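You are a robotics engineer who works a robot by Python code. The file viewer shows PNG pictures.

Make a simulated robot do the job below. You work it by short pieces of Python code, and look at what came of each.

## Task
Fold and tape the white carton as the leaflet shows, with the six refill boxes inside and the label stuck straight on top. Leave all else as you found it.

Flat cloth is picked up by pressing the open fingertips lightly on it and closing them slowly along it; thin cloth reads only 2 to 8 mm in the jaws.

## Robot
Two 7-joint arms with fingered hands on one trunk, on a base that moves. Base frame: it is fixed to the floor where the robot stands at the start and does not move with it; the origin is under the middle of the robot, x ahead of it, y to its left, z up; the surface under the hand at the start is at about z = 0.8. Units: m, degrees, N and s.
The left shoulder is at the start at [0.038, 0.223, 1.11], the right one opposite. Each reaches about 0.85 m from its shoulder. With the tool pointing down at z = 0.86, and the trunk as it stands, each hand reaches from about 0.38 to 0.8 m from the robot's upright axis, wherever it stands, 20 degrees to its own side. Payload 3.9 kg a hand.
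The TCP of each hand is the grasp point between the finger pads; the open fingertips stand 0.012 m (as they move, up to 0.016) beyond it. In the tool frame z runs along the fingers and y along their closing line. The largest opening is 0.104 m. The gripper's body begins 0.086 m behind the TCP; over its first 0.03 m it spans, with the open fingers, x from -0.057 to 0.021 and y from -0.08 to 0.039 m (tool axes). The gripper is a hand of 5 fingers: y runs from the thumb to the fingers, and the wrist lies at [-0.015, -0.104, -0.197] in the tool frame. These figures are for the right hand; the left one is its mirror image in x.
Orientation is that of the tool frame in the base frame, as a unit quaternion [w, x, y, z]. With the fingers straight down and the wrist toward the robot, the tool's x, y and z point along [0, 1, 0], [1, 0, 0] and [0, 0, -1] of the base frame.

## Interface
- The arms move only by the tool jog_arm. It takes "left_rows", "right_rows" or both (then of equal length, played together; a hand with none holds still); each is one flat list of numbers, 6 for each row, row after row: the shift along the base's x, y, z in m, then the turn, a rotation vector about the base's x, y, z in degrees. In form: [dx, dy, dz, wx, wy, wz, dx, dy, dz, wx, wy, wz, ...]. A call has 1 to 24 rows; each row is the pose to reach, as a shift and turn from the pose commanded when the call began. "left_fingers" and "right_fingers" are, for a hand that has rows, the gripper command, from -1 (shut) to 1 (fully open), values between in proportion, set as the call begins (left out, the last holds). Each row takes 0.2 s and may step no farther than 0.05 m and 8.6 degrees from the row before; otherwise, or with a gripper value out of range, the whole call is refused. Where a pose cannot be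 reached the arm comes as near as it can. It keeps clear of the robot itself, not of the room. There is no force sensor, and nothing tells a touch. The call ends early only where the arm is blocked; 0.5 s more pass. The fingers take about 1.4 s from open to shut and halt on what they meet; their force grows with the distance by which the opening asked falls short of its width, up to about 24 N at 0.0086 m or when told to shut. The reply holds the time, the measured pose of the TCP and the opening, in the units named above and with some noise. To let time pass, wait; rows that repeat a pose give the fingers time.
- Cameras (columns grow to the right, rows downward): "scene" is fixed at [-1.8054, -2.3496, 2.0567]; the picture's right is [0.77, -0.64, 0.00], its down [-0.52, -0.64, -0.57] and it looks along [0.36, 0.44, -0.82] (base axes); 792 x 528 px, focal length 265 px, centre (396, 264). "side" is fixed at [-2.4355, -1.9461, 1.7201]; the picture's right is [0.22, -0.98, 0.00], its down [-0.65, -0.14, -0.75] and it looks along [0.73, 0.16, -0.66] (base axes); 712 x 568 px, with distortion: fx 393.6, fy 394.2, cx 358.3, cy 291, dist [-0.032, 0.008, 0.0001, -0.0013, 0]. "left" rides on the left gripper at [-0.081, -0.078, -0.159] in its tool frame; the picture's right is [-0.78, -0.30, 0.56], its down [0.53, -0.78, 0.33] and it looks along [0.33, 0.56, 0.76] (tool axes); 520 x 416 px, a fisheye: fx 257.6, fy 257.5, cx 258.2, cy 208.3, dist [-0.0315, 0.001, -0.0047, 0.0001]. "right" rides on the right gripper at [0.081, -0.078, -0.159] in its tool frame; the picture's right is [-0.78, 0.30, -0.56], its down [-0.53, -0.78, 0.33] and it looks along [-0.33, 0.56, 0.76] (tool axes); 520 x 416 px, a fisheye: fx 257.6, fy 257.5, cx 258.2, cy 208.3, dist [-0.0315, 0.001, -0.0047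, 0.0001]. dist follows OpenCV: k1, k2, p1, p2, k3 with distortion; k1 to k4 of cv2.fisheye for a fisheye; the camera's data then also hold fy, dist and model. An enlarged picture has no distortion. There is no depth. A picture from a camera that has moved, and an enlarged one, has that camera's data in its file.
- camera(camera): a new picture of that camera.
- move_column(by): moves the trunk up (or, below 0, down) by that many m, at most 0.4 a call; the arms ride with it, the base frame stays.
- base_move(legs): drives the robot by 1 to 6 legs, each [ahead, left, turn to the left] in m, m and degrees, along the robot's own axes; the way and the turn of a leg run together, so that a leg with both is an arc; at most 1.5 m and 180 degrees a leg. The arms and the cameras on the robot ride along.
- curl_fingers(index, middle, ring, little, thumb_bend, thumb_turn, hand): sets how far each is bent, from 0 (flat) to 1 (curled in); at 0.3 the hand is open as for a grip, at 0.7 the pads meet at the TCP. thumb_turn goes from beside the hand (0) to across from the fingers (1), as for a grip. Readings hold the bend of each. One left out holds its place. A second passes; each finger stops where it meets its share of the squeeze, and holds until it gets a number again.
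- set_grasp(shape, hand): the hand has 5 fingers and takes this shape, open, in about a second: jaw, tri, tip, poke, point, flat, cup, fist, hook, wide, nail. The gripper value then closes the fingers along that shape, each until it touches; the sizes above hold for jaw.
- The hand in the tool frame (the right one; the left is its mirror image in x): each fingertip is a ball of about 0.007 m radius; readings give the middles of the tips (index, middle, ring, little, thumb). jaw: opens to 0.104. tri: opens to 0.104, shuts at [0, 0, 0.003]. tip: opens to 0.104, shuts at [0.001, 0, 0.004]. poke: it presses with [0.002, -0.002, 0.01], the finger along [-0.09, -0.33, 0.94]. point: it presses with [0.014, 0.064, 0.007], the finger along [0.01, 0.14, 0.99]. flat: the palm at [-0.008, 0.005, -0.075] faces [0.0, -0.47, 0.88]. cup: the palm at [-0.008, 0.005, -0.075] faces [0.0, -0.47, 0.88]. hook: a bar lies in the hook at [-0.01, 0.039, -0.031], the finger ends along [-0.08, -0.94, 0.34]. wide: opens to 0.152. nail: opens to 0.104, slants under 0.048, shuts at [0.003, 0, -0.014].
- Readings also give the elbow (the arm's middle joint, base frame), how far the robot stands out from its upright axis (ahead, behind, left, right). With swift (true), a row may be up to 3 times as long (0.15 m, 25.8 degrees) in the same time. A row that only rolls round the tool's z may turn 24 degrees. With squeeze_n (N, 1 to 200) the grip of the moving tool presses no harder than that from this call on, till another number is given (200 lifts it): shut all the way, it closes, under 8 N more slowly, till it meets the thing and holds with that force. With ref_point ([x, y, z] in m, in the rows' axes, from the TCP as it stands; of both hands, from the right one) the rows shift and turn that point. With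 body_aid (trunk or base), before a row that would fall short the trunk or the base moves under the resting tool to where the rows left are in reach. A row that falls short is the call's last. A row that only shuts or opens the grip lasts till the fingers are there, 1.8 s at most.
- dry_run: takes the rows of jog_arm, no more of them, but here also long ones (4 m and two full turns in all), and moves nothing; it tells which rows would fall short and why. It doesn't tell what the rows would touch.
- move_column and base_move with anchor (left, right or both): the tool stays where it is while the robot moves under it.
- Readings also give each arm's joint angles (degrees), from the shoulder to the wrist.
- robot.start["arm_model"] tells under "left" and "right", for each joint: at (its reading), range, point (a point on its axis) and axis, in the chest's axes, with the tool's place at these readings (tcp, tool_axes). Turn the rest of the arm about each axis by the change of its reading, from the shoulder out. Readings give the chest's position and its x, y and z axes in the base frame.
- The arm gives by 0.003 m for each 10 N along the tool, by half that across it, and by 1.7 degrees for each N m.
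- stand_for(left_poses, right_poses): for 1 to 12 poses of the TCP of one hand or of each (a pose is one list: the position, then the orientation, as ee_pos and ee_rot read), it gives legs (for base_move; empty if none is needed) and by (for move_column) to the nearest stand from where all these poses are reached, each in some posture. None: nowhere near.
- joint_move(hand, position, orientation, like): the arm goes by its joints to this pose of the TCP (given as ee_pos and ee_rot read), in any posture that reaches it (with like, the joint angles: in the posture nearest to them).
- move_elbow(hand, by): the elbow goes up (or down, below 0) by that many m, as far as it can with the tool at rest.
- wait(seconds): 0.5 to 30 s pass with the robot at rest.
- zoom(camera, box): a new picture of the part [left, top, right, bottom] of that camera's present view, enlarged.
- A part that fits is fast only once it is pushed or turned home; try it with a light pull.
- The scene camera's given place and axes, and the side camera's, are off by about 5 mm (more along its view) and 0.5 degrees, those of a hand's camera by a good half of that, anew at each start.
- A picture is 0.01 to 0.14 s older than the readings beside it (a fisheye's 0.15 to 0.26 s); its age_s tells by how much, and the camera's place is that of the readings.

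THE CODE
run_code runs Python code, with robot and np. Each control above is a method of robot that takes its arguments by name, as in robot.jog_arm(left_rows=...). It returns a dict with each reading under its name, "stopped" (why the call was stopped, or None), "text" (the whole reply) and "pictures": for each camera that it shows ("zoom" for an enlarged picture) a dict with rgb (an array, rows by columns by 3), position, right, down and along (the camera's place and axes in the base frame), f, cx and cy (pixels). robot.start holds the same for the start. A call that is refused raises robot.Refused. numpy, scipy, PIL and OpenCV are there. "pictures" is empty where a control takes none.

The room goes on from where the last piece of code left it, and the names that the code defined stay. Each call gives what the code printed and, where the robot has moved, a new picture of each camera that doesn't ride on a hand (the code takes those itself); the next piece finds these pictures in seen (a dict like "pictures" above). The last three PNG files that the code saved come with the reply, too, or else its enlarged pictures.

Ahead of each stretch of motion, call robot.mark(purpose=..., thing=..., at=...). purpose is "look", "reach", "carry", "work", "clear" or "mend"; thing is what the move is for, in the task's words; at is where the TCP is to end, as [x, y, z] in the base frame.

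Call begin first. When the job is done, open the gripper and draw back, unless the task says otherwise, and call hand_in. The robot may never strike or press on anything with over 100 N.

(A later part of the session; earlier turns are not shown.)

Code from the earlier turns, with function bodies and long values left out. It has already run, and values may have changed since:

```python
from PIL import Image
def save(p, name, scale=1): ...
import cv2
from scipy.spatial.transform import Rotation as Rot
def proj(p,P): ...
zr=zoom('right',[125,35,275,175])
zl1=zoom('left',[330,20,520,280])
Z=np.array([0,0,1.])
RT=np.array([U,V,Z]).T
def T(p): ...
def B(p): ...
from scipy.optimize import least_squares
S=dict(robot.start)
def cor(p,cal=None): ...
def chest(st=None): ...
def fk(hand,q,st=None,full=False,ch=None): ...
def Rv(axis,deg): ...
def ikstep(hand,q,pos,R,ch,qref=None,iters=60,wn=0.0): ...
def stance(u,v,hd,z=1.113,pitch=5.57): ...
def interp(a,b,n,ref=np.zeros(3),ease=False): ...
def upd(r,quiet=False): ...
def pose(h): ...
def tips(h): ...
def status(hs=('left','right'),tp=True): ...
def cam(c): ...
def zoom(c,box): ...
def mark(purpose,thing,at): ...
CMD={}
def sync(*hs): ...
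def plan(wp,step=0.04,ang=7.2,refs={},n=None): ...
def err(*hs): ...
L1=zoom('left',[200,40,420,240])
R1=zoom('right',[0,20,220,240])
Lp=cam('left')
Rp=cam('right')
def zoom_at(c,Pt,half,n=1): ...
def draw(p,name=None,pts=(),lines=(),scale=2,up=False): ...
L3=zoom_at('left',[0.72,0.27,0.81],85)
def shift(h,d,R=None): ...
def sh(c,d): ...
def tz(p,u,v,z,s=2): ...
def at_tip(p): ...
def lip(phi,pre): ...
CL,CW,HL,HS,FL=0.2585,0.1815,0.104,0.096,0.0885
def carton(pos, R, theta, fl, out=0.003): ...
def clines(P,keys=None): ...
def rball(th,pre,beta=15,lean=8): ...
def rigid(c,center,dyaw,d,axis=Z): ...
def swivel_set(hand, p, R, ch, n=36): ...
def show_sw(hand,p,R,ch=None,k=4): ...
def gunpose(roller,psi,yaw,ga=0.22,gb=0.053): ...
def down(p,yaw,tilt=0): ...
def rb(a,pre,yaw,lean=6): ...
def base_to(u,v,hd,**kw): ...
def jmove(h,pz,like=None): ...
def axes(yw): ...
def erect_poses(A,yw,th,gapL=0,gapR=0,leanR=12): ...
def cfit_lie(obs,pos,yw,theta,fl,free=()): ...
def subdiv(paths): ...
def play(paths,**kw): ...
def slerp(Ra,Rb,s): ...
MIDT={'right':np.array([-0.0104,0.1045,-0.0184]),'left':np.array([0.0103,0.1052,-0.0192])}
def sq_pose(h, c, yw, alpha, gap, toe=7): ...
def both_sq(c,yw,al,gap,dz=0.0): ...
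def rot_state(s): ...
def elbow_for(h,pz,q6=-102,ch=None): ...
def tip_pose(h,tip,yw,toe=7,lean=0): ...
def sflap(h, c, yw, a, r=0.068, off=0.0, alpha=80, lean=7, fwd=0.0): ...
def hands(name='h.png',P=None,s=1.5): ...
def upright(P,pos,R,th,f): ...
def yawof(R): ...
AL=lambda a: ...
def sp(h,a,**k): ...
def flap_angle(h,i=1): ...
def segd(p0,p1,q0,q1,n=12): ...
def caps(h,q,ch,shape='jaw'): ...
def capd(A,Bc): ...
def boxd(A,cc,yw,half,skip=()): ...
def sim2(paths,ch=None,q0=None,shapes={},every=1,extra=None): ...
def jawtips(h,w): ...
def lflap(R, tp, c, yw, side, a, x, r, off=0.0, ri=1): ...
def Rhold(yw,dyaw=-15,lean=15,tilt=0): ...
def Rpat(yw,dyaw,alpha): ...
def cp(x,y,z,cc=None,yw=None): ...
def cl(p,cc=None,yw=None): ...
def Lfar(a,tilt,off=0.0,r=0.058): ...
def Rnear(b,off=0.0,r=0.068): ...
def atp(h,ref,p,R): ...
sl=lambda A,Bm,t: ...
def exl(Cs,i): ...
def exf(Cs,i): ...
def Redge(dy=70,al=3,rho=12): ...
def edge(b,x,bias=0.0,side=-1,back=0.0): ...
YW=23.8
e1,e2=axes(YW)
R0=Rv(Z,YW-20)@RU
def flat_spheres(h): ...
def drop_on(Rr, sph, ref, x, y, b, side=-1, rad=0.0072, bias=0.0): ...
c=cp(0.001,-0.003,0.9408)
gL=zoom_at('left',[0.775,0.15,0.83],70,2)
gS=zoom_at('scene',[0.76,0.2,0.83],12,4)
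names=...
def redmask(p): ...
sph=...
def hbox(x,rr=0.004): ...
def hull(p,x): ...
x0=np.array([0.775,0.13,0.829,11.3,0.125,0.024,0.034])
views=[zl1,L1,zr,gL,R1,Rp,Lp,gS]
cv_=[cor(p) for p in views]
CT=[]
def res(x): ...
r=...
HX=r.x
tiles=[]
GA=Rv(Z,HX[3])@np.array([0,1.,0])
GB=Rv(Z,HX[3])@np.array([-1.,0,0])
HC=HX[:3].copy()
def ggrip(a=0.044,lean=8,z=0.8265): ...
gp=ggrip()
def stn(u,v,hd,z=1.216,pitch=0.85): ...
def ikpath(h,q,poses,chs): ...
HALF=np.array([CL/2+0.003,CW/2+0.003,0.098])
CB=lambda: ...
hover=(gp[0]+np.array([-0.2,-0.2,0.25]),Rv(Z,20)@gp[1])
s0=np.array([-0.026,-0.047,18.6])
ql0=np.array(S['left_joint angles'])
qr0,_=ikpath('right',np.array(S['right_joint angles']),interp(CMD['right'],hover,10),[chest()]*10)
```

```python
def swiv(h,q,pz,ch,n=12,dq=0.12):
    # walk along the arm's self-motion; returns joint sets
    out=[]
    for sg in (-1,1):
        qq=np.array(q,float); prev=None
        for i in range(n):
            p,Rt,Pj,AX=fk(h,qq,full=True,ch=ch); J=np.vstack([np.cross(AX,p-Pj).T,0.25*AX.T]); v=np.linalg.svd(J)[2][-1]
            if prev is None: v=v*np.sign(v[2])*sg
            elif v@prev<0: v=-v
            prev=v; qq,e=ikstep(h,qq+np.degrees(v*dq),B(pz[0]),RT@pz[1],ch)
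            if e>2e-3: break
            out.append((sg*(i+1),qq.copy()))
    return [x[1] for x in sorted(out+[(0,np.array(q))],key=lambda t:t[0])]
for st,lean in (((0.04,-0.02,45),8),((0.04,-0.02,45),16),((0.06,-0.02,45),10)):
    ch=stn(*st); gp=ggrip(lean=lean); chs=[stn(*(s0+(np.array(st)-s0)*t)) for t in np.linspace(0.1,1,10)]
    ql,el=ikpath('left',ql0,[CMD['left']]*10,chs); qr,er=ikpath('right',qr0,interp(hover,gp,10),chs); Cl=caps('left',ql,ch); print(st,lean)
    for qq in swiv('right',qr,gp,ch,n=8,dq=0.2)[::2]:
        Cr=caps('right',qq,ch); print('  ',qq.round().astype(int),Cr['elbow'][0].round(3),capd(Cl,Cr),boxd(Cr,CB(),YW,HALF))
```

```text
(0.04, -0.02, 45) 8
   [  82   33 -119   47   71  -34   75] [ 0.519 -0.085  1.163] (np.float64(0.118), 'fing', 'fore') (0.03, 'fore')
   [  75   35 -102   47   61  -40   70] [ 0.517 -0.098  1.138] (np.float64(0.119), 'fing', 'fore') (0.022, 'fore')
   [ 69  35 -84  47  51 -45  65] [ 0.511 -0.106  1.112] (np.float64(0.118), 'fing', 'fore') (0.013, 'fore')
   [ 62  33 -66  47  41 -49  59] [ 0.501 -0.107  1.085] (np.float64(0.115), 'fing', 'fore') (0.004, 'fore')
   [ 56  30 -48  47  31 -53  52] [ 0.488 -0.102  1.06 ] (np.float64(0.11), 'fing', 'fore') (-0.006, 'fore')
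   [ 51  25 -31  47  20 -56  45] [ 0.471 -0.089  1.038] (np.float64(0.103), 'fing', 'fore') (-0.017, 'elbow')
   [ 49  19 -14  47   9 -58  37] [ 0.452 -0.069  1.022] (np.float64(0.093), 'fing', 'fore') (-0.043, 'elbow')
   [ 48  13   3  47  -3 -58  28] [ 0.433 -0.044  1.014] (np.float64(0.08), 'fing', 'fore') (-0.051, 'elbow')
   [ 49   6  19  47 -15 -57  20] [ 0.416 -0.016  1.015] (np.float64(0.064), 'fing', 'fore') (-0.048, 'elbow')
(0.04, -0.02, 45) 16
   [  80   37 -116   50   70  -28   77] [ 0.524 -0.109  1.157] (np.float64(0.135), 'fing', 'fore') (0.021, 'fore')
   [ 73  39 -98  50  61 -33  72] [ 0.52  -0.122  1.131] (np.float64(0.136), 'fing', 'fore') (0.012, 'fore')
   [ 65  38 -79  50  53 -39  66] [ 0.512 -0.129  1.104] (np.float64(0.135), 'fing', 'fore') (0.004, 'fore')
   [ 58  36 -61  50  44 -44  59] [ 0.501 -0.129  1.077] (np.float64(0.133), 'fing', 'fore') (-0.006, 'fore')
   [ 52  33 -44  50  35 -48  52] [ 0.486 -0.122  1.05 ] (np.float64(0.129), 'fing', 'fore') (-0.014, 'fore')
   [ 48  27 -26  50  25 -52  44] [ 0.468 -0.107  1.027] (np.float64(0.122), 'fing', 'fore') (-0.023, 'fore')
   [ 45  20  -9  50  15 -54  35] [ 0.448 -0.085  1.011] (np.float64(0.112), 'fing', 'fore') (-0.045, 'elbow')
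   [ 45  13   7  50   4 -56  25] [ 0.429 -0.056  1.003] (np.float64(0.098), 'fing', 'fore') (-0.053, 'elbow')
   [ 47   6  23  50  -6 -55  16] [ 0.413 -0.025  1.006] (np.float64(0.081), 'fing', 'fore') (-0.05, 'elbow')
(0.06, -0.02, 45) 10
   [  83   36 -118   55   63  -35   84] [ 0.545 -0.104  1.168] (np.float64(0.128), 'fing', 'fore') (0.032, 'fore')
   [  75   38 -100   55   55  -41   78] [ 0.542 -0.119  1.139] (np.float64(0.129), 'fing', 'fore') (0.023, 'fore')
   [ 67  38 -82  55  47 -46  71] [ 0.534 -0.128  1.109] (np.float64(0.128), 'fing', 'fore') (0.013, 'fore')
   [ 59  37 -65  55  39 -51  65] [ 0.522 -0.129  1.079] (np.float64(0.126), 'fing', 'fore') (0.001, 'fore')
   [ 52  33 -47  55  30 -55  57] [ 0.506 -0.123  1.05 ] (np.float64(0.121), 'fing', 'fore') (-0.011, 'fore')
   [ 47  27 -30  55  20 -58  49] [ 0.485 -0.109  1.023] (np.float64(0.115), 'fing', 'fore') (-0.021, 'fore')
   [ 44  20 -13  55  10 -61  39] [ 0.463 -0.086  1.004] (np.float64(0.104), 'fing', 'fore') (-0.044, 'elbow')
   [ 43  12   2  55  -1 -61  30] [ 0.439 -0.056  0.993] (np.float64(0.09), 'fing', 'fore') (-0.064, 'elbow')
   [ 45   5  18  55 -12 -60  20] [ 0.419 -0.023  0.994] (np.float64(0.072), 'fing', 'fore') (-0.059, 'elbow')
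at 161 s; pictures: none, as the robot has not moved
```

```python
gp=ggrip(lean=8); cur=CMD['right']; m0=cur[0]+cur[1]@MIDT['right']
hv=(np.array([0.635,0.075,1.075]),gp[1])
wr=[atp('right',MIDT['right'],m0+0.035*Z+0.004*e1,sl(cur[1],gp[1],0.04)),atp('right',MIDT['right'],cp(0.07,0.06,1.075),sl(cur[1],gp[1],0.45)),hv]
pr=plan({'right':wr},step=0.04,ang=7,refs={'right':MIDT['right']})['right']
lt=shift('left',[0.001,0.0005,-0.0065]); PL=interp(CMD['left'],lt,2); PL+=[lt]*(len(pr)-2)
def exr(Cs,i): return str(boxd(Cs['right'],CB(),YW,HALF))+' tip %s'%(pr[i][0]+pr[i][1]@MIDT['right']).round(2)
q1=sim2({'left':PL,'right':pr},shapes={'right':'flat'},extra=exr)
ST=(0.04,-0.02,45); 
for t in (0.33,0.66,1): q1=sim2({'left':[lt],'right':[hv]},ch=stn(*(s0+(np.array(ST)-s0)*t)),q0=q1)
```

```text
0 l [ 64  29 -61 103  44 -74  59] e0.000 el[0.12 0.39 1.09] r [ 49  46 -48 114  72 -66  -6] e0.000 el[ 0.3  -0.41  1.07]  | 0.045 thumb-fing (-0.016, 'fing') tip [0.45 0.08 1.  ]
1 l [ 63  29 -61 103  43 -74  59] e0.000 el[0.12 0.39 1.09] r [ 52  46 -46 117  71 -69   2] e0.000 el[ 0.31 -0.41  1.08]  | 0.060 thumb-fing (0.016, 'fing') tip [0.46 0.08 1.03]
2 l [ 63  29 -61 103  43 -74  59] e0.000 el[0.12 0.39 1.09] r [ 54  46 -45 116  69 -72   9] e0.000 el[ 0.32 -0.41  1.09]  | 0.068 palm-fing (0.035, 'fing') tip [0.48 0.07 1.05]
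3 l [ 63  29 -61 103  43 -74  59] e0.000 el[0.12 0.39 1.09] r [ 56  45 -45 115  66 -74  15] e0.000 el[ 0.32 -0.4   1.09]  | 0.078 palm-fing (0.047, 'fing') tip [0.51 0.06 1.06]
4 l [ 63  29 -61 103  43 -74  59] e0.000 el[0.12 0.39 1.09] r [ 59  43 -45 112  63 -77  21] e0.000 el[ 0.33 -0.39  1.1 ]  | 0.092 palm-fing (0.056, 'fing') tip [0.54 0.06 1.07]
5 l [ 63  29 -61 103  43 -74  59] e0.000 el[0.12 0.39 1.09] r [ 61  41 -46 108  60 -79  26] e0.000 el[ 0.34 -0.37  1.1 ]  | 0.090 cam-cam (0.062, 'fing') tip [0.57 0.05 1.08]
6 l [ 63  29 -61 103  43 -74  59] e0.000 el[0.12 0.39 1.09] r [ 64  37 -47 103  56 -81  31] e0.000 el[ 0.35 -0.35  1.1 ]  | 0.075 cam-cam (0.067, 'fing') tip [0.6  0.06 1.08]
7 l [ 63  29 -61 103  43 -74  59] e0.000 el[0.12 0.39 1.09] r [ 66  33 -48  97  52 -83  36] e0.000 el[ 0.36 -0.33  1.11]  | 0.068 cam-cam (0.072, 'fing') tip [0.63 0.06 1.09]
8 l [ 63  29 -61 103  43 -74  59] e0.000 el[0.12 0.39 1.09] r [ 70  28 -49  90  48 -84  40] e0.000 el[ 0.37 -0.3   1.12]  | 0.076 cam-cam (0.084, 'fing') tip [0.67 0.06 1.09]
9 l [ 63  29 -61 103  43 -74  59] e0.000 el[0.12 0.39 1.09] r [ 73  23 -51  80  44 -84  43] e0.000 el[ 0.37 -0.27  1.13]  | 0.097 cam-cam (0.101, 'fing') tip [0.7  0.07 1.09]
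10 l [ 63  29 -61 103  43 -74  59] e0.000 el[0.12 0.39 1.09] r [ 76  17 -52  69  41 -83  45] e0.000 el[ 0.38 -0.23  1.15]  | 0.128 cam-cam (0.115, 'palm') tip [0.73 0.08 1.09]
11 l [ 63  29 -61 103  43 -74  59] e0.000 el[0.12 0.39 1.09] r [ 78  14 -52  63  40 -82  46] e0.000 el[ 0.38 -0.21  1.16]  | 0.132 cam-fore (0.12, 'palm') tip [0.74 0.08 1.09]
0 l [ 65  20 -64 101  43 -74  58] e0.000 el[0.11 0.38 1.09] r [ 72  29 -49  83  40 -90  54] e0.000 el[ 0.43 -0.23  1.13]  | 0.125 palm-thumb 
0 l [ 66  12 -67  99  44 -73  56] e0.000 el[0.11 0.37 1.09] r [ 66  44 -44  99  43 -96  61] e0.000 el[ 0.47 -0.24  1.12]  | 0.125 palm-thumb 
0 l [ 66   4 -70  97  45 -72  54] e0.000 el[0.1  0.36 1.09] r [ 57  60 -36 112  48 -99  69] e0.000 el[ 0.51 -0.26  1.13]  | 0.125 palm-thumb 
at 161 s; pictures: none, as the robot has not moved
```

```python
mark('reach','tape gun',gp[0])
r=play({'left':PL,'right':pr})
r=upd(robot.set_grasp(shape='jaw',hand='right')); status(); err(); print(cl(tips('left')).round(4))
fl={('top','n'):91,('left','n'):92,('right','n'):92,('bot','n'):91}
Lq,Rq=hands(P=carton(c,R0,88,fl))
z2=zoom_at('scene',[0.5,0.10,1.0],38,2); save(z2,'z2.png',1.3);
```

```text
left tcp [0.4592 0.1482 1.0081] q [ 64  29 -61 104  44 -75  60] elbow [0.124 0.39  1.095] bend [0.49, 0.49, 0.49, 0.49, 0.48, 1.0] w 0.0564
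   tips [[0.4934, 0.1479, 1.0073], [0.4929, 0.1641, 1.0037], [0.4894, 0.1807, 1.0029], [0.4891, 0.1974, 1.0118], [0.4244, 0.1412, 1.0027]]
right tcp [0.6364 0.0733 1.075 ] q [ 77  14 -51  64  39 -83  46] elbow [ 0.38  -0.214  1.153] bend [0.29, 0.28, 0.25, 0.29, 0.32, 0.9] w 0.1
   tips [[0.6924, 0.0899, 1.074], [0.7005, 0.076, 1.0704], [0.7063, 0.0585, 1.0734], [0.7017, 0.0396, 1.0878], [0.5846, 0.0739, 1.0723]]
t 165.5 robot [-0.026 -0.047] 18.6 chest [-0.052 -0.056  1.216] pitch 0.9 [-0.33, 0.061]
left dev mm [ 0.7 -0.4  9.8] deg [ 0.05 -0.19 -0.02]
right dev mm [ 1.4 -1.7  0. ] deg [-0.29 -0.25  0.3 ]
[[-0.0444  0.0321  1.0073]
 [-0.0593  0.0382  1.0037]
 [-0.0759  0.0417  1.0029]
 [-0.0913  0.0482  1.0118]
 [-0.0661 -0.0336  1.0027]]
at 166 s; pictures: scene, side, h.png, z2.png
```

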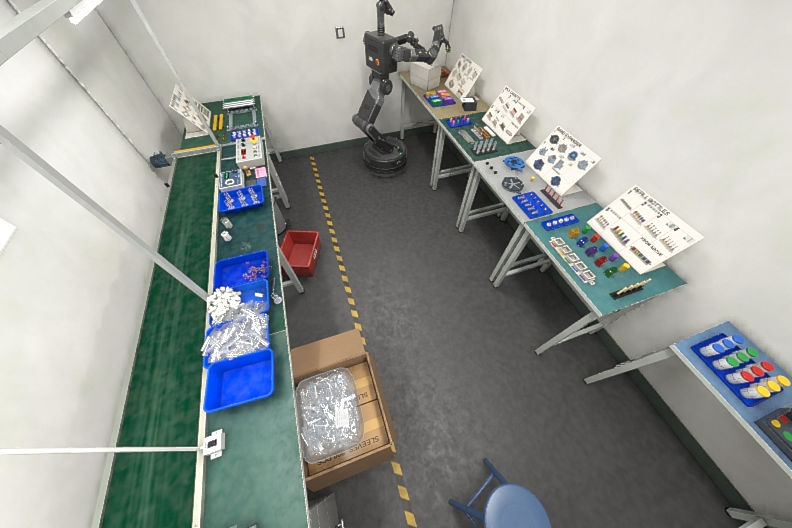

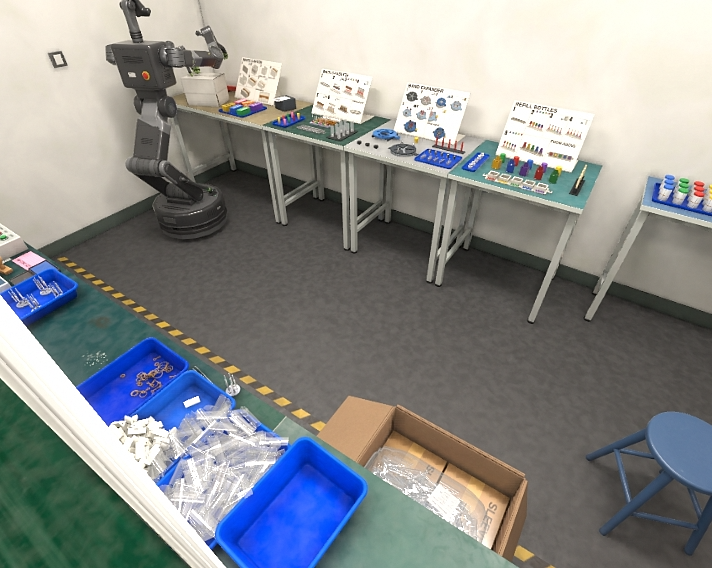

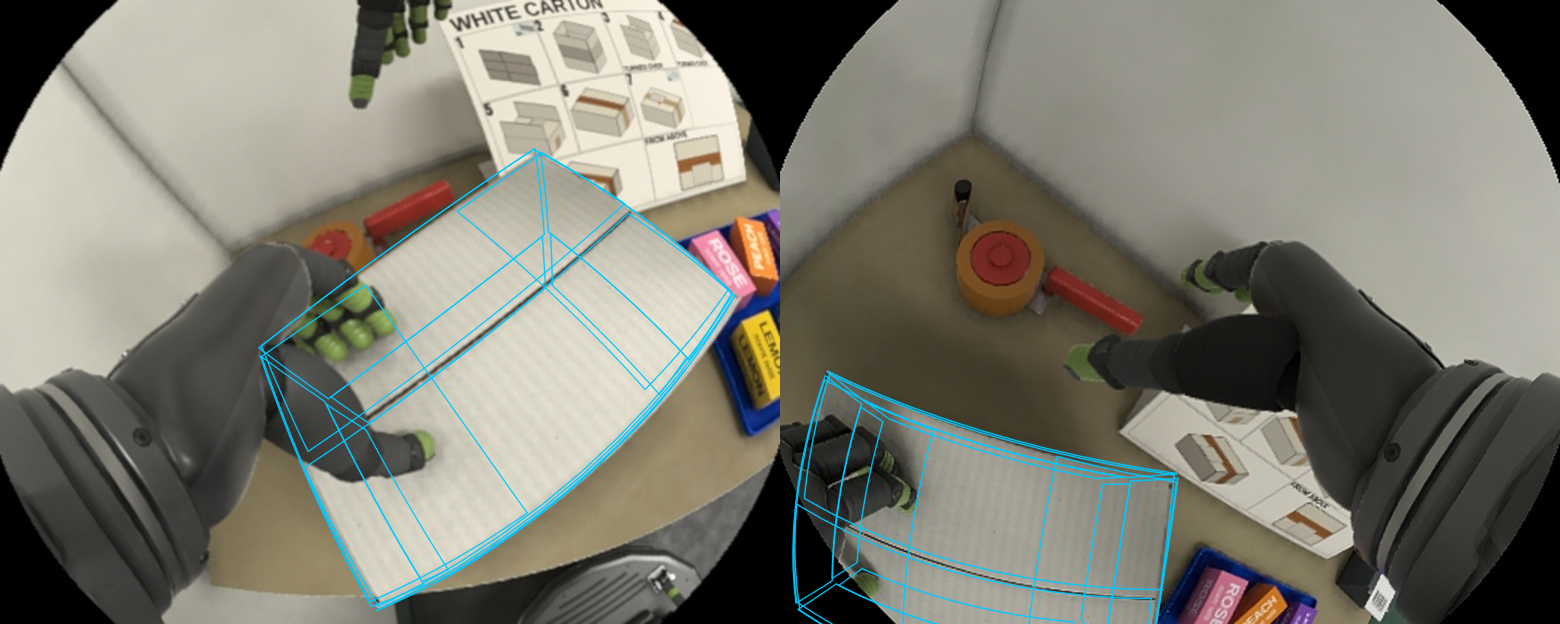

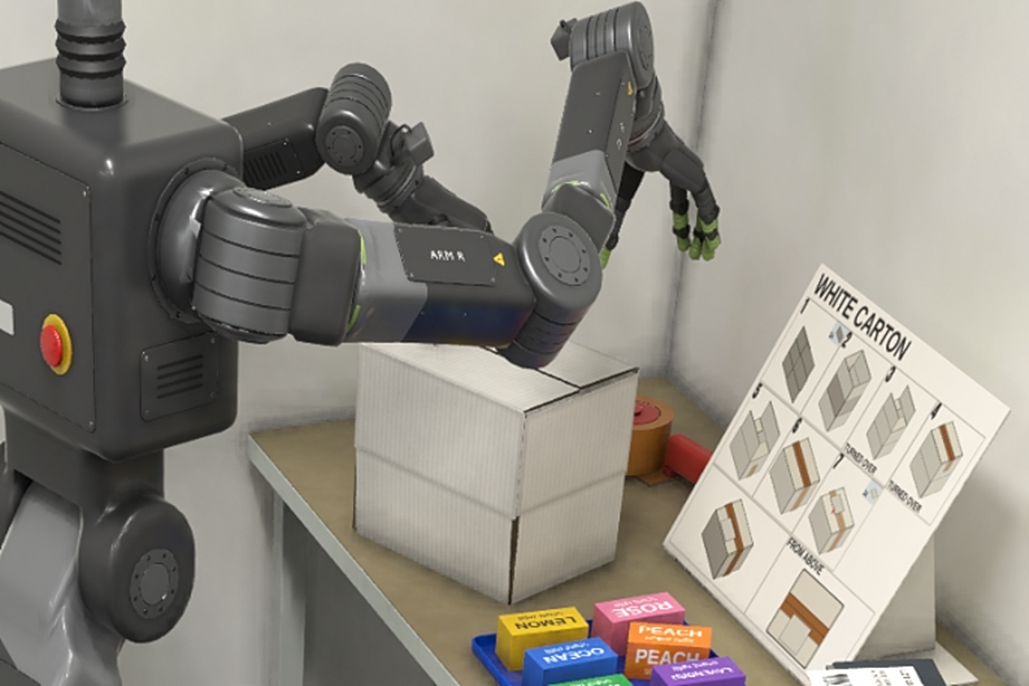

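```python
print(r['text'][:3000])
p_,R_=fk('left',S['left_joint angles']); print(T(p_).round(4), S['left_joint angles'])
zz=zoom('left',[170,190,330,350]); save(zz,'h.png',1.5)
z=zoom_at('side',[0.47,0.12,0.95],32,3); draw(z,'z.png',lines=clines(carton(c,R0,88,fl),('botf','rightf','bot','botn','topn','right')),scale=1.4);
```

```text
t: 165.5
left_ee_pos: [0.482, -0.0228, 1.0081]
left_ee_rot: [0.107, 0.767, 0.628, -0.081]
left_grip_width: 0.0564
left_shape: jaw
left_bend: [0.49, 0.49, 0.49, 0.49, 0.48, 1.0]
left_fingertips: [[-0.0051, 0.0335, 0.0044], [0.0113, 0.0355, 0.0038], [0.0279, 0.0348, 0.0002], [0.0416, 0.0379, -0.0125], [-0.0002, -0.0357, 0.0033]]
left_joint angles: [64.4, 28.8, -60.6, 103.9, 44.0, -75.4, 59.7]
left_elbow: [0.2535, 0.3212, 1.0948]
right_ee_pos: [0.6215, -0.1553, 1.075]
right_ee_rot: [-0.042, 0.76, 0.646, 0.052]
right_grip_width: 0.1
right_shape: jaw
right_bend: [0.29, 0.28, 0.25, 0.29, 0.32, 0.9]
right_fingertips: [[0.0051, 0.0582, 0.0019], [-0.0105, 0.0634, 0.0034], [-0.0282, 0.0656, -0.002], [-0.0438, 0.0575, -0.0186], [0.0103, -0.0507, 0.0039]]
right_joint angles: [77.4, 14.2, -50.9, 64.4, 38.8, -83.1, 45.6]
right_elbow: [0.2804, -0.3344, 1.1534]
trunk travel left (down, up): [-0.33, 0.061]
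robot x, y, heading: [-0.0408, -0.035, -2.0]
stands out: [0.744, 0.348, 0.439, 0.369]
chest position: [-0.068, -0.0344, 1.2162]
chest axes: [[0.9994, -0.0307, -0.0156], [0.0307, 0.9995, -0.0001], [0.0156, -0.0003, 0.9999]]
[0.457  0.148  1.0102] [64.4, 28.8, -60.6, 103.9, 44.0, -75.4, 59.7]
at 166 s; pictures: h.png, z.png
```

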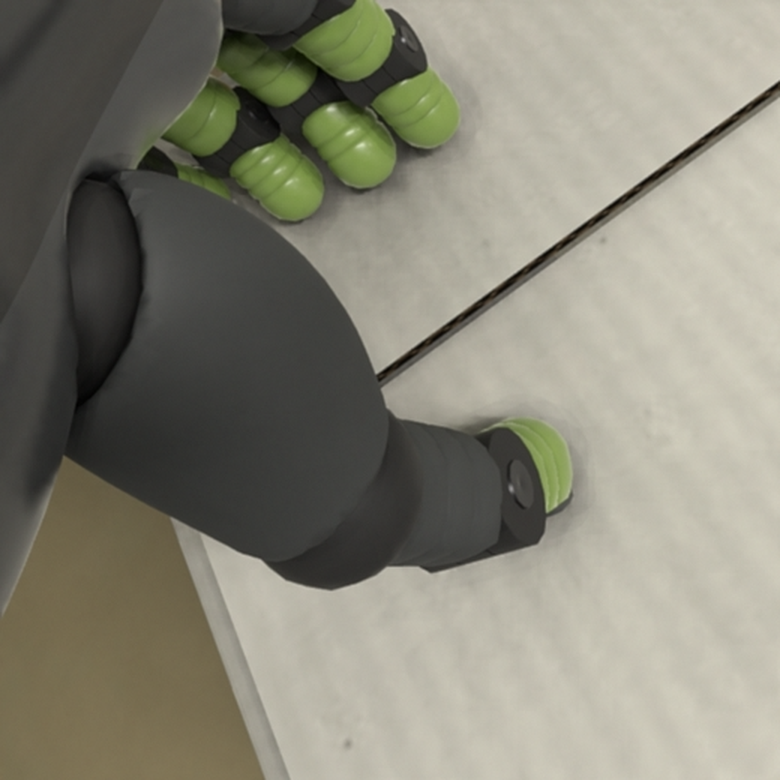

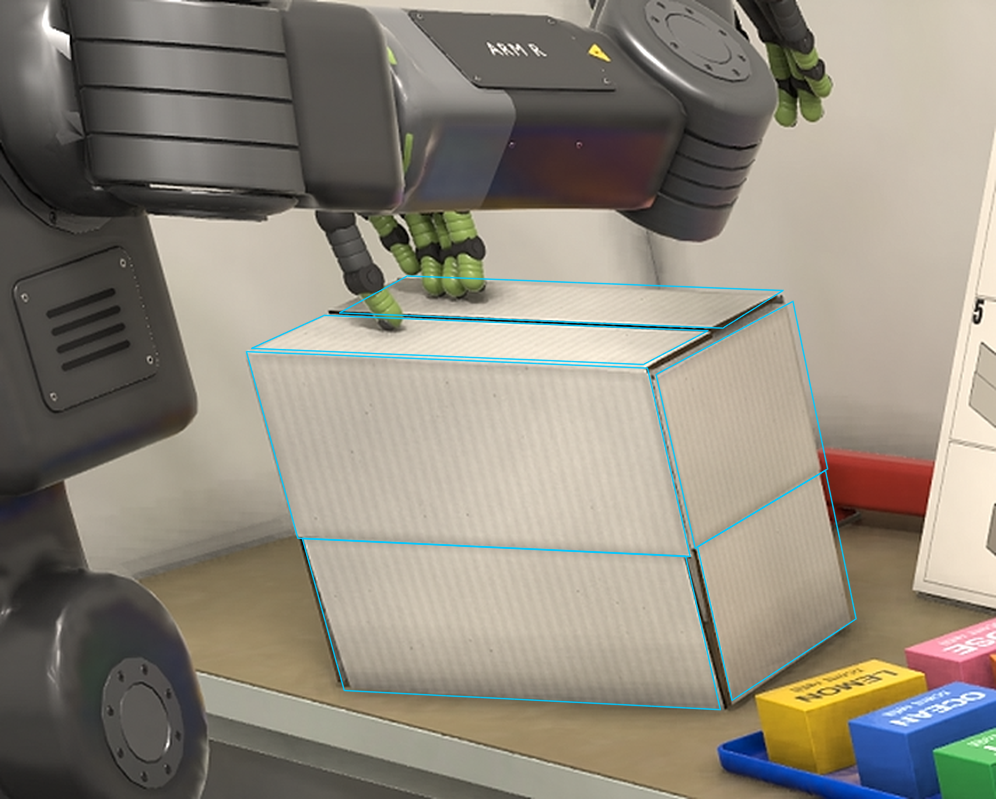

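```python
hv2=(np.array([0.665,0.10,1.06]),gp[1]); lt=shift('left',[0,0,0.004])
r=play({'left':interp(CMD['left'],lt,3),'right':interp(CMD['right'],hv2,3)},right_fingers=0.0); status(); err(); print(cl(tips('left')).round(4))
```

```text
left tcp [0.4588 0.148  1.0076] q [ 64  29 -61 104  44 -76  60] elbow [0.122 0.389 1.091] bend [0.49, 0.49, 0.48, 0.49, 0.5, 1.0] w 0.0553
   tips [[0.4929, 0.1478, 1.0068], [0.4924, 0.1639, 1.0032], [0.4901, 0.1809, 1.0019], [0.4885, 0.1972, 1.0112], [0.4233, 0.1418, 1.0035]]
right tcp [0.668  0.0999 1.0612] q [ 80   7 -51  48  38 -75  41] elbow [ 0.372 -0.171  1.168] bend [0.49, 0.48, 0.49, 0.5, 0.48, 1.0] w 0.054
   tips [[0.7, 0.1117, 1.058], [0.7039, 0.096, 1.0557], [0.7062, 0.0796, 1.0579], [0.7123, 0.0629, 1.0662], [0.6354, 0.0937, 1.0583]]
t 166.7 robot [-0.026 -0.047] 18.6 chest [-0.051 -0.055  1.217] pitch 0.9 [-0.33, 0.061]
left dev mm [ 0.3 -0.6  5.3] deg [ 0.04 -0.17  0.14]
right dev mm [ 3.  -0.1  1.2] deg [-0.03  0.01 -0.01]
[[-0.0444  0.0317  1.0068]
 [-0.0594  0.0377  1.0032]
 [-0.0758  0.0425  1.0019]
 [-0.0914  0.0476  1.0112]
 [-0.0671 -0.0344  1.0035]]
at 167 s; pictures: scene, side
```

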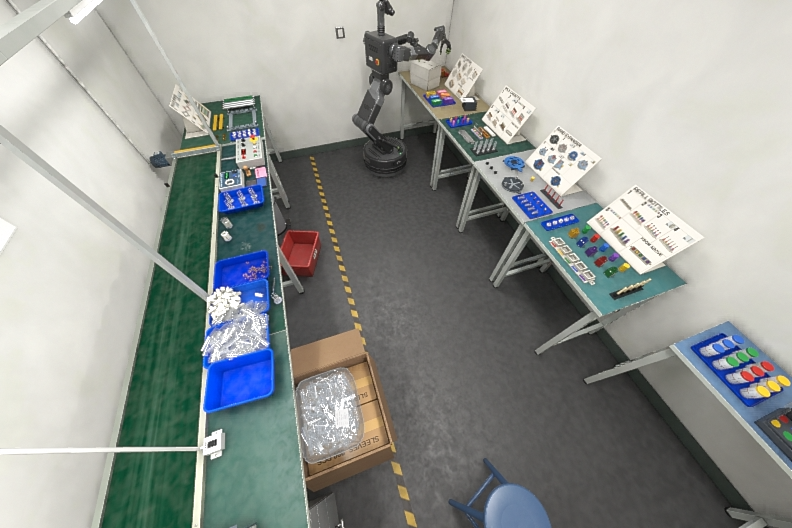

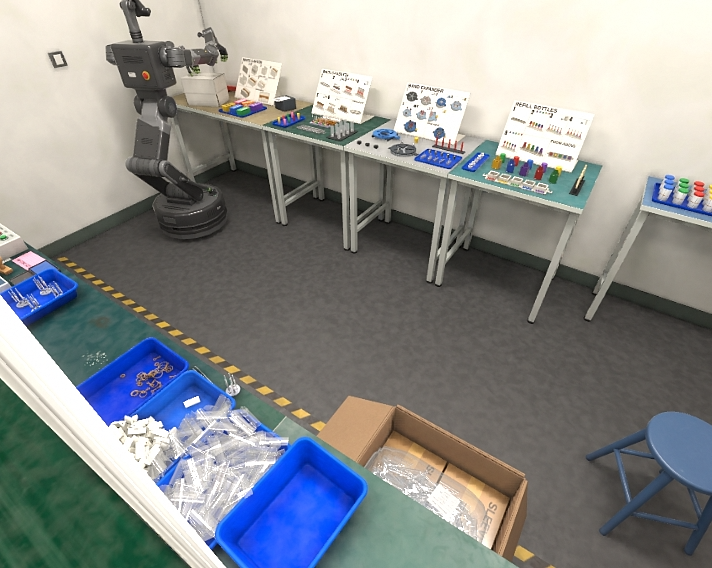

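```python
for h in ('left','right'):
    p_,R_=fk(h,S[h+'_joint angles']); print(h,'fk',T(p_).round(4),'meas',pose(h)[0].round(4),'cmd',CMD[h][0].round(4),S[h+'_joint angles'],np.degrees(Rot.from_matrix(RT.T@R_@CMD[h][1].T).as_rotvec()).round(2))
print(r['text'])
zz=zoom('right',[0,255,130,416]); save(zz,'h.png',1.8)
z=zoom_at('side',[0.46,0.14,1.0],13,4); draw(z,'z.png',pts=tips('left'),scale=1.4);
```

```text
left fk [0.4566 0.1483 1.0103] meas [0.4588 0.148  1.0076] cmd [0.4585 0.1486 1.0023] [64.3, 28.8, -60.6, 104.2, 43.7, -75.6, 60.1] [ 0.14 -0.37  0.12]
right fk [0.6654 0.0994 1.0629] meas [0.668  0.0999 1.0612] cmd [0.665 0.1   1.06 ] [80.3, 7.2, -51.2, 48.0, 37.9, -75.3, 41.0] [-0.05 -0.06  0.03]
t: 166.7
left_ee_pos: [0.4815, -0.0229, 1.0076]
left_ee_rot: [0.107, 0.766, 0.629, -0.081]
left_grip_width: 0.0553
left_shape: jaw
left_bend: [0.49, 0.49, 0.48, 0.49, 0.5, 1.0]
left_fingertips: [[-0.0051, 0.0335, 0.0044], [0.0113, 0.0355, 0.0038], [0.0282, 0.0361, 0.0007], [0.0416, 0.0379, -0.0125], [0.0005, -0.0362, 0.0018]]
left_joint angles: [64.3, 28.8, -60.6, 104.2, 43.7, -75.6, 60.1]
left_elbow: [0.2509, 0.3214, 1.0908]
right_ee_pos: [0.6604, -0.1415, 1.0612]
right_ee_rot: [-0.045, 0.762, 0.644, 0.053]
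right_grip_width: 0.054
right_shape: jaw
right_bend: [0.49, 0.48, 0.49, 0.5, 0.48, 1.0]
right_fingertips: [[0.005, 0.0337, 0.0039], [-0.0113, 0.0345, 0.004], [-0.0274, 0.0337, -0.0005], [-0.0437, 0.0365, -0.0112], [-0.0003, -0.0331, 0.0029]]
right_joint angles: [80.3, 7.2, -51.2, 48.0, 37.9, -75.3, 41.0]
right_elbow: [0.2882, -0.291, 1.1685]
left joints allow a turn about the tool's z of: [160.0, -140.0]
right joints allow a turn about the tool's z of: [30.0, -50.0]
trunk travel left (down, up): [-0.33, 0.061]
robot x, y, heading: [-0.0408, -0.035, -2.0]
stands out: [0.772, 0.348, 0.439, 0.329]
chest position: [-0.0671, -0.0337, 1.2168]
chest axes: [[0.9994, -0.0308, -0.0165], [0.0308, 0.9995, -0.0003], [0.0165, -0.0003, 0.9999]]
at 167 s; pictures: h.png, z.png
```

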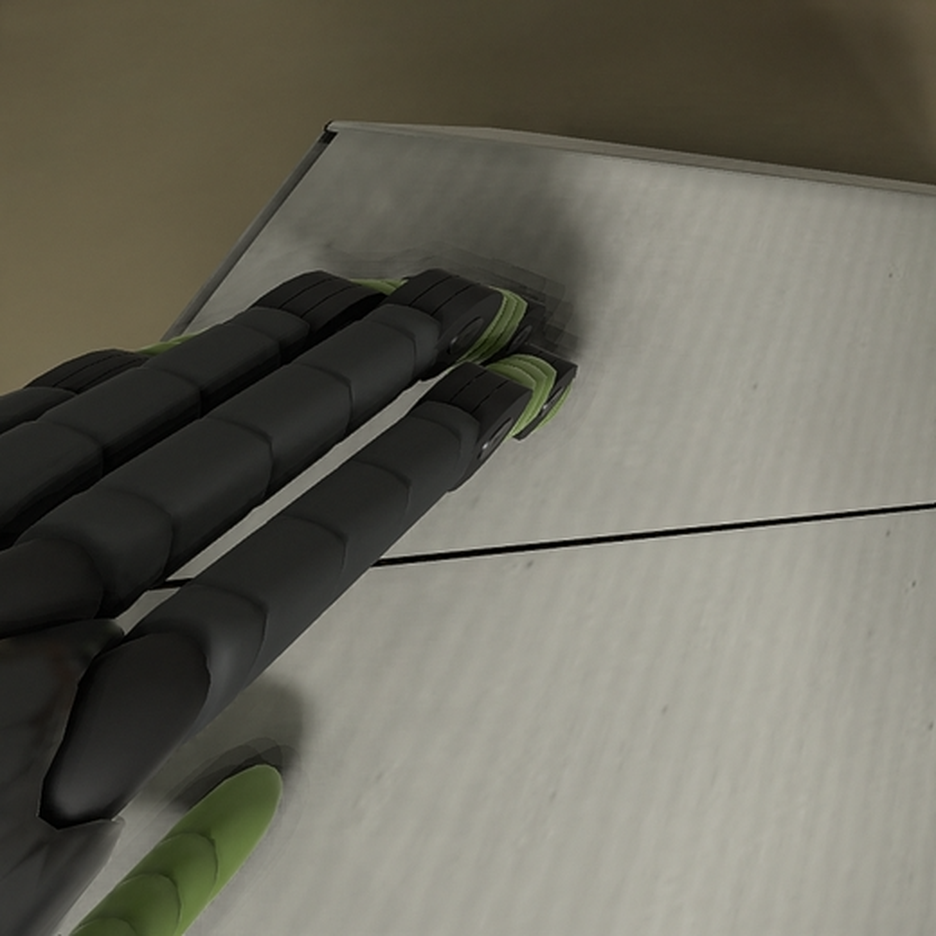

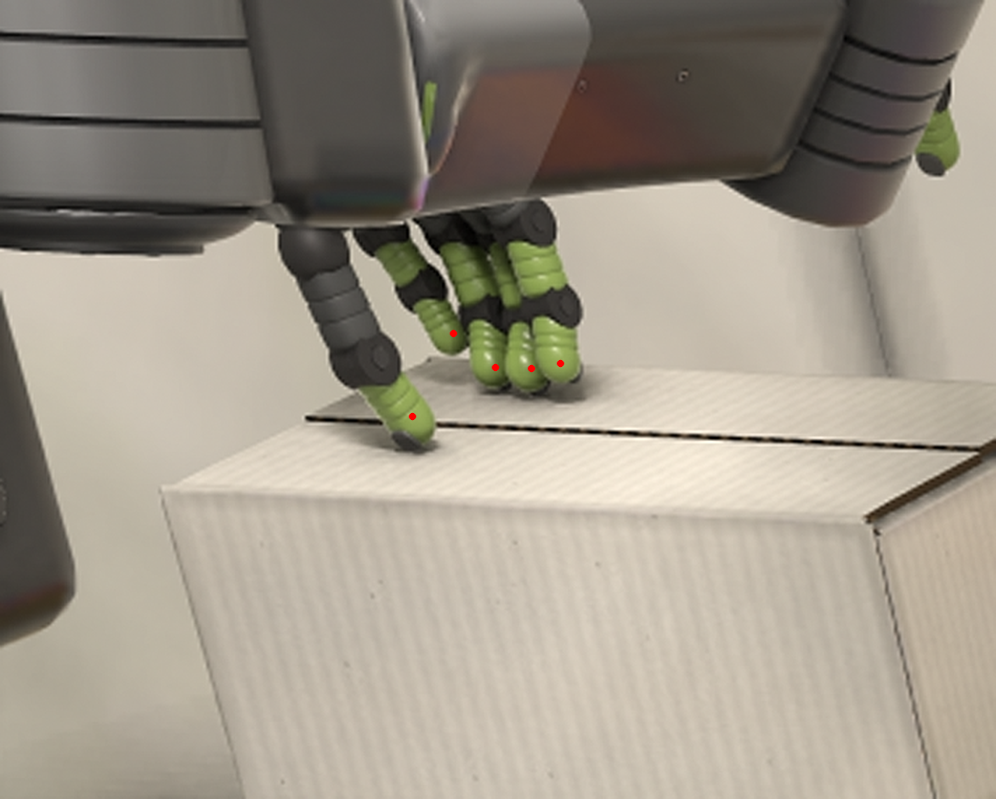

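```python
mark('reach','tape gun',gp[0])
r=base_to(0.04,-0.02,45,anchor='both'); status(); err(); print(cl(tips('left')).round(4))
Lq,Rq=hands(P=carton(c,R0,90,fl))
z2=zoom_at('scene',[0.45,0.10,1.0],48,2); save(z2,'z2.png',1.3);
```

```text
left tcp [0.4599 0.1488 1.0086] q [ 67   4 -69  97  46 -74  54] elbow [0.103 0.363 1.092] bend [0.49, 0.48, 0.49, 0.49, 0.46, 1.0] w 0.057
   tips [[0.4941, 0.1486, 1.0076], [0.495, 0.1647, 1.0038], [0.4913, 0.1817, 1.0027], [0.4897, 0.1981, 1.0121], [0.4254, 0.1426, 1.0023]]
right tcp [0.6675 0.0981 1.0611] q [ 58  56 -39 104  45 -95  64] elbow [ 0.516 -0.229  1.123] bend [0.5, 0.5, 0.5, 0.5, 0.51, 1.0] w 0.0514
   tips [[0.6985, 0.1107, 1.058], [0.7018, 0.0946, 1.0552], [0.7058, 0.0781, 1.0577], [0.7121, 0.0613, 1.066], [0.6336, 0.092, 1.0582]]
t 170.8 robot [ 0.04  -0.023] 45.0 chest [ 0.023 -0.039  1.216] pitch 0.9 [-0.33, 0.062]
left dev mm [1.4 0.2 6.3] deg [0.06 0.08 0.11]
right dev mm [ 2.5 -1.9  1.1] deg [0.03 0.09 0.32]
[[-0.0447  0.0331  1.0076]
 [-0.059   0.0404  1.0038]
 [-0.0761  0.0439  1.0027]
 [-0.0917  0.0491  1.0121]
 [-0.0669 -0.0322  1.0023]]
at 171 s; pictures: scene, side, h.png, z2.png
```

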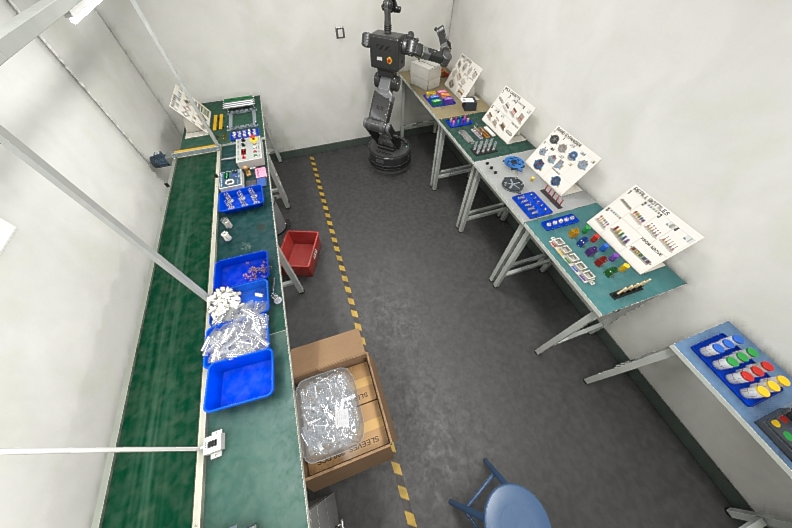

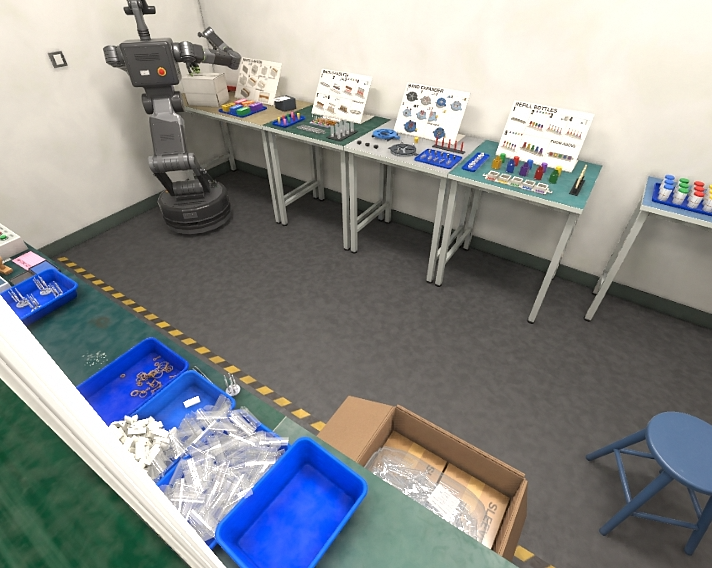

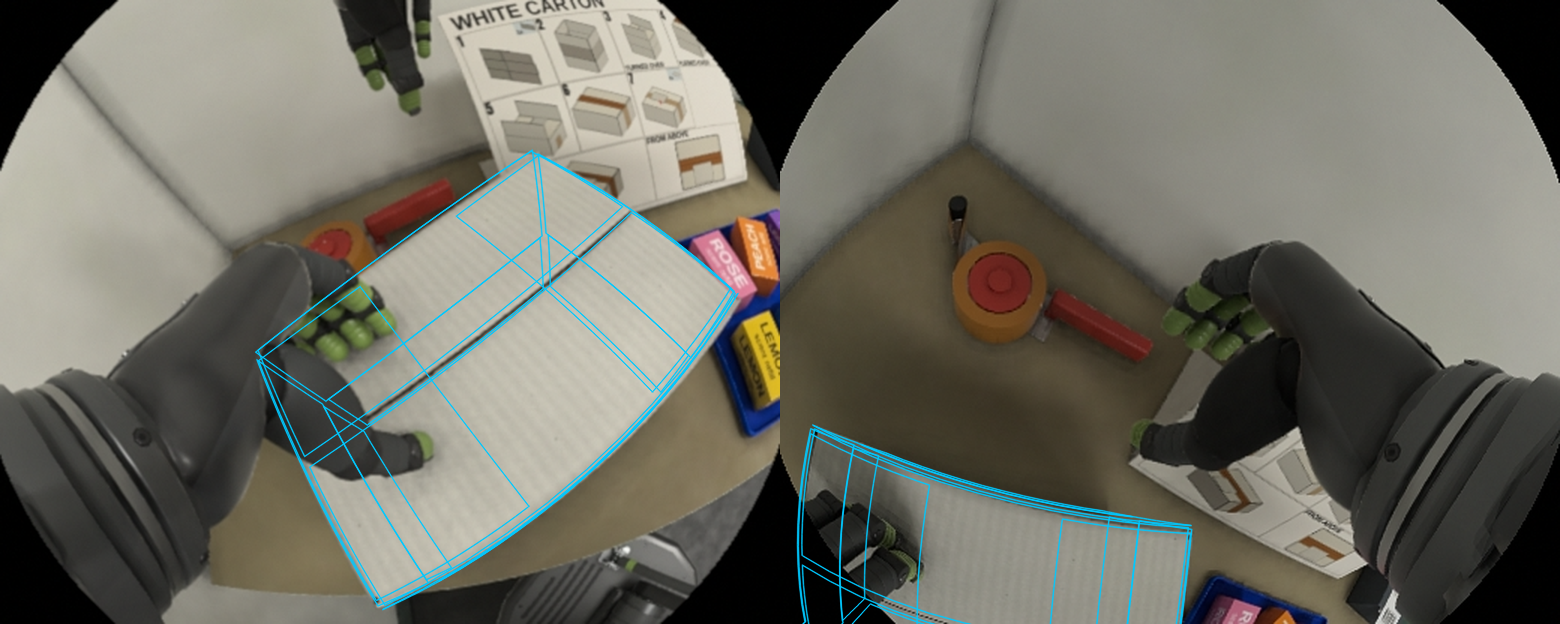

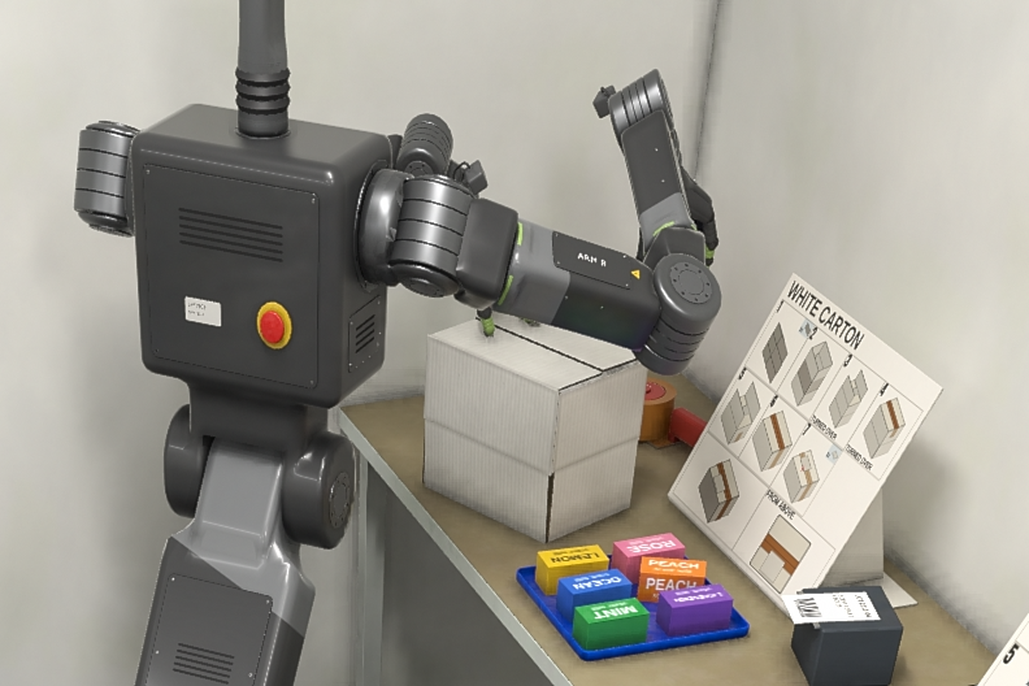

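```python
sync('right'); gR1=zoom_at('right',[0.76,0.30,0.83],60,2)
hv3=sh(gp,[0,0,0.105])
wr=[(np.array([0.745,0.16,1.01]),gp[1]),hv3]
pr=plan({'right':wr},step=0.04)['right']
q1=sim2({'right':pr},every=2,extra=lambda Cs,i:str(boxd(Cs['right'],CB(),YW,HALF)))
mark('reach','tape gun',gp[0])
r=play({'right':pr}); status(); err()
Cr=caps('right',S['right_joint angles'],chest()); print(boxd(Cr,CB(),YW,HALF))
sim2({'right':interp(CMD['right'],gp,3)},extra=lambda Cs,i:str(boxd(Cs['right'],CB(),YW,HALF)))
Rq=cam('right'); im=draw(Rq,pts=tips('right'),scale=2); h=hull(cor(Rq),HX)[:,0]; cv2.polylines(im,[np.round(((h+.5)*2-.5)*8).astype(np.int32)],True,(0,255,255),1,cv2.LINE_AA,3); Image.fromarray(im).save('h.png')
gR2=zoom_at('right',[0.765,0.35,0.835],38,2); save(gR2,'z.png',1.6)
```

```text
0 r [ 59  54 -39 100  44 -94  63] e0.000 el[ 0.52 -0.22  1.12]  | 0.132 palm-cam (0.076, 'thumb')
2 r [ 62  46 -43  84  39 -86  57] e0.000 el[ 0.52 -0.18  1.12]  | 0.146 palm-cam (0.107, 'elbow')
4 r [ 63  39 -45  68  35 -75  53] e0.000 el[ 0.52 -0.14  1.1 ]  | 0.137 palm-fore (0.073, 'elbow')
6 r [ 62  35 -46  59  34 -68  52] e0.000 el[ 0.51 -0.12  1.09]  | 0.127 palm-fore (0.052, 'elbow')
left tcp [0.4599 0.1503 1.0121] q [ 68   4 -69  98  46 -74  54] elbow [0.105 0.365 1.092] bend [0.49, 0.48, 0.49, 0.49, 0.49, 1.0] w 0.0557
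   tips [[0.4941, 0.1501, 1.0111], [0.4937, 0.1656, 1.0077], [0.4903, 0.1826, 1.0065], [0.4897, 0.1995, 1.0157], [0.4232, 0.1446, 1.0077]]
right tcp [0.7787 0.1877 0.9312] q [ 61  35 -44  60  33 -68  52] elbow [ 0.508 -0.118  1.088] bend [0.5, 0.5, 0.5, 0.5, 0.51, 1.0] w 0.0514
   tips [[0.8098, 0.2001, 0.9282], [0.813, 0.1839, 0.9254], [0.8169, 0.1673, 0.9279], [0.823, 0.1505, 0.9362], [0.7448, 0.1818, 0.9282]]
t 173.3 robot [ 0.04  -0.023] 45.0 chest [ 0.022 -0.038  1.215] pitch 1.0 [-0.33, 0.062]
left dev mm [1.4 1.7 9.8] deg [0.15 0.03 0.13]
right dev mm [-0.2  1.1 -0.3] deg [ 0.17 -0.09 -0.11]
(0.049, 'elbow')
0 r [ 59  34 -45  57  32 -64  52] e0.000 el[ 0.5  -0.12  1.08]  | 0.123 fing-fore (0.036, 'elbow')
1 r [ 57  32 -46  53  31 -59  52] e0.000 el[ 0.49 -0.11  1.07]  | 0.115 fing-fore (0.018, 'fore')
2 r [ 55  30 -46  47  30 -54  52] e0.000 el[ 0.49 -0.1   1.06]  | 0.110 fing-fore (-0.007, 'fore')
at 173 s; pictures: scene, side, h.png, z.png
```

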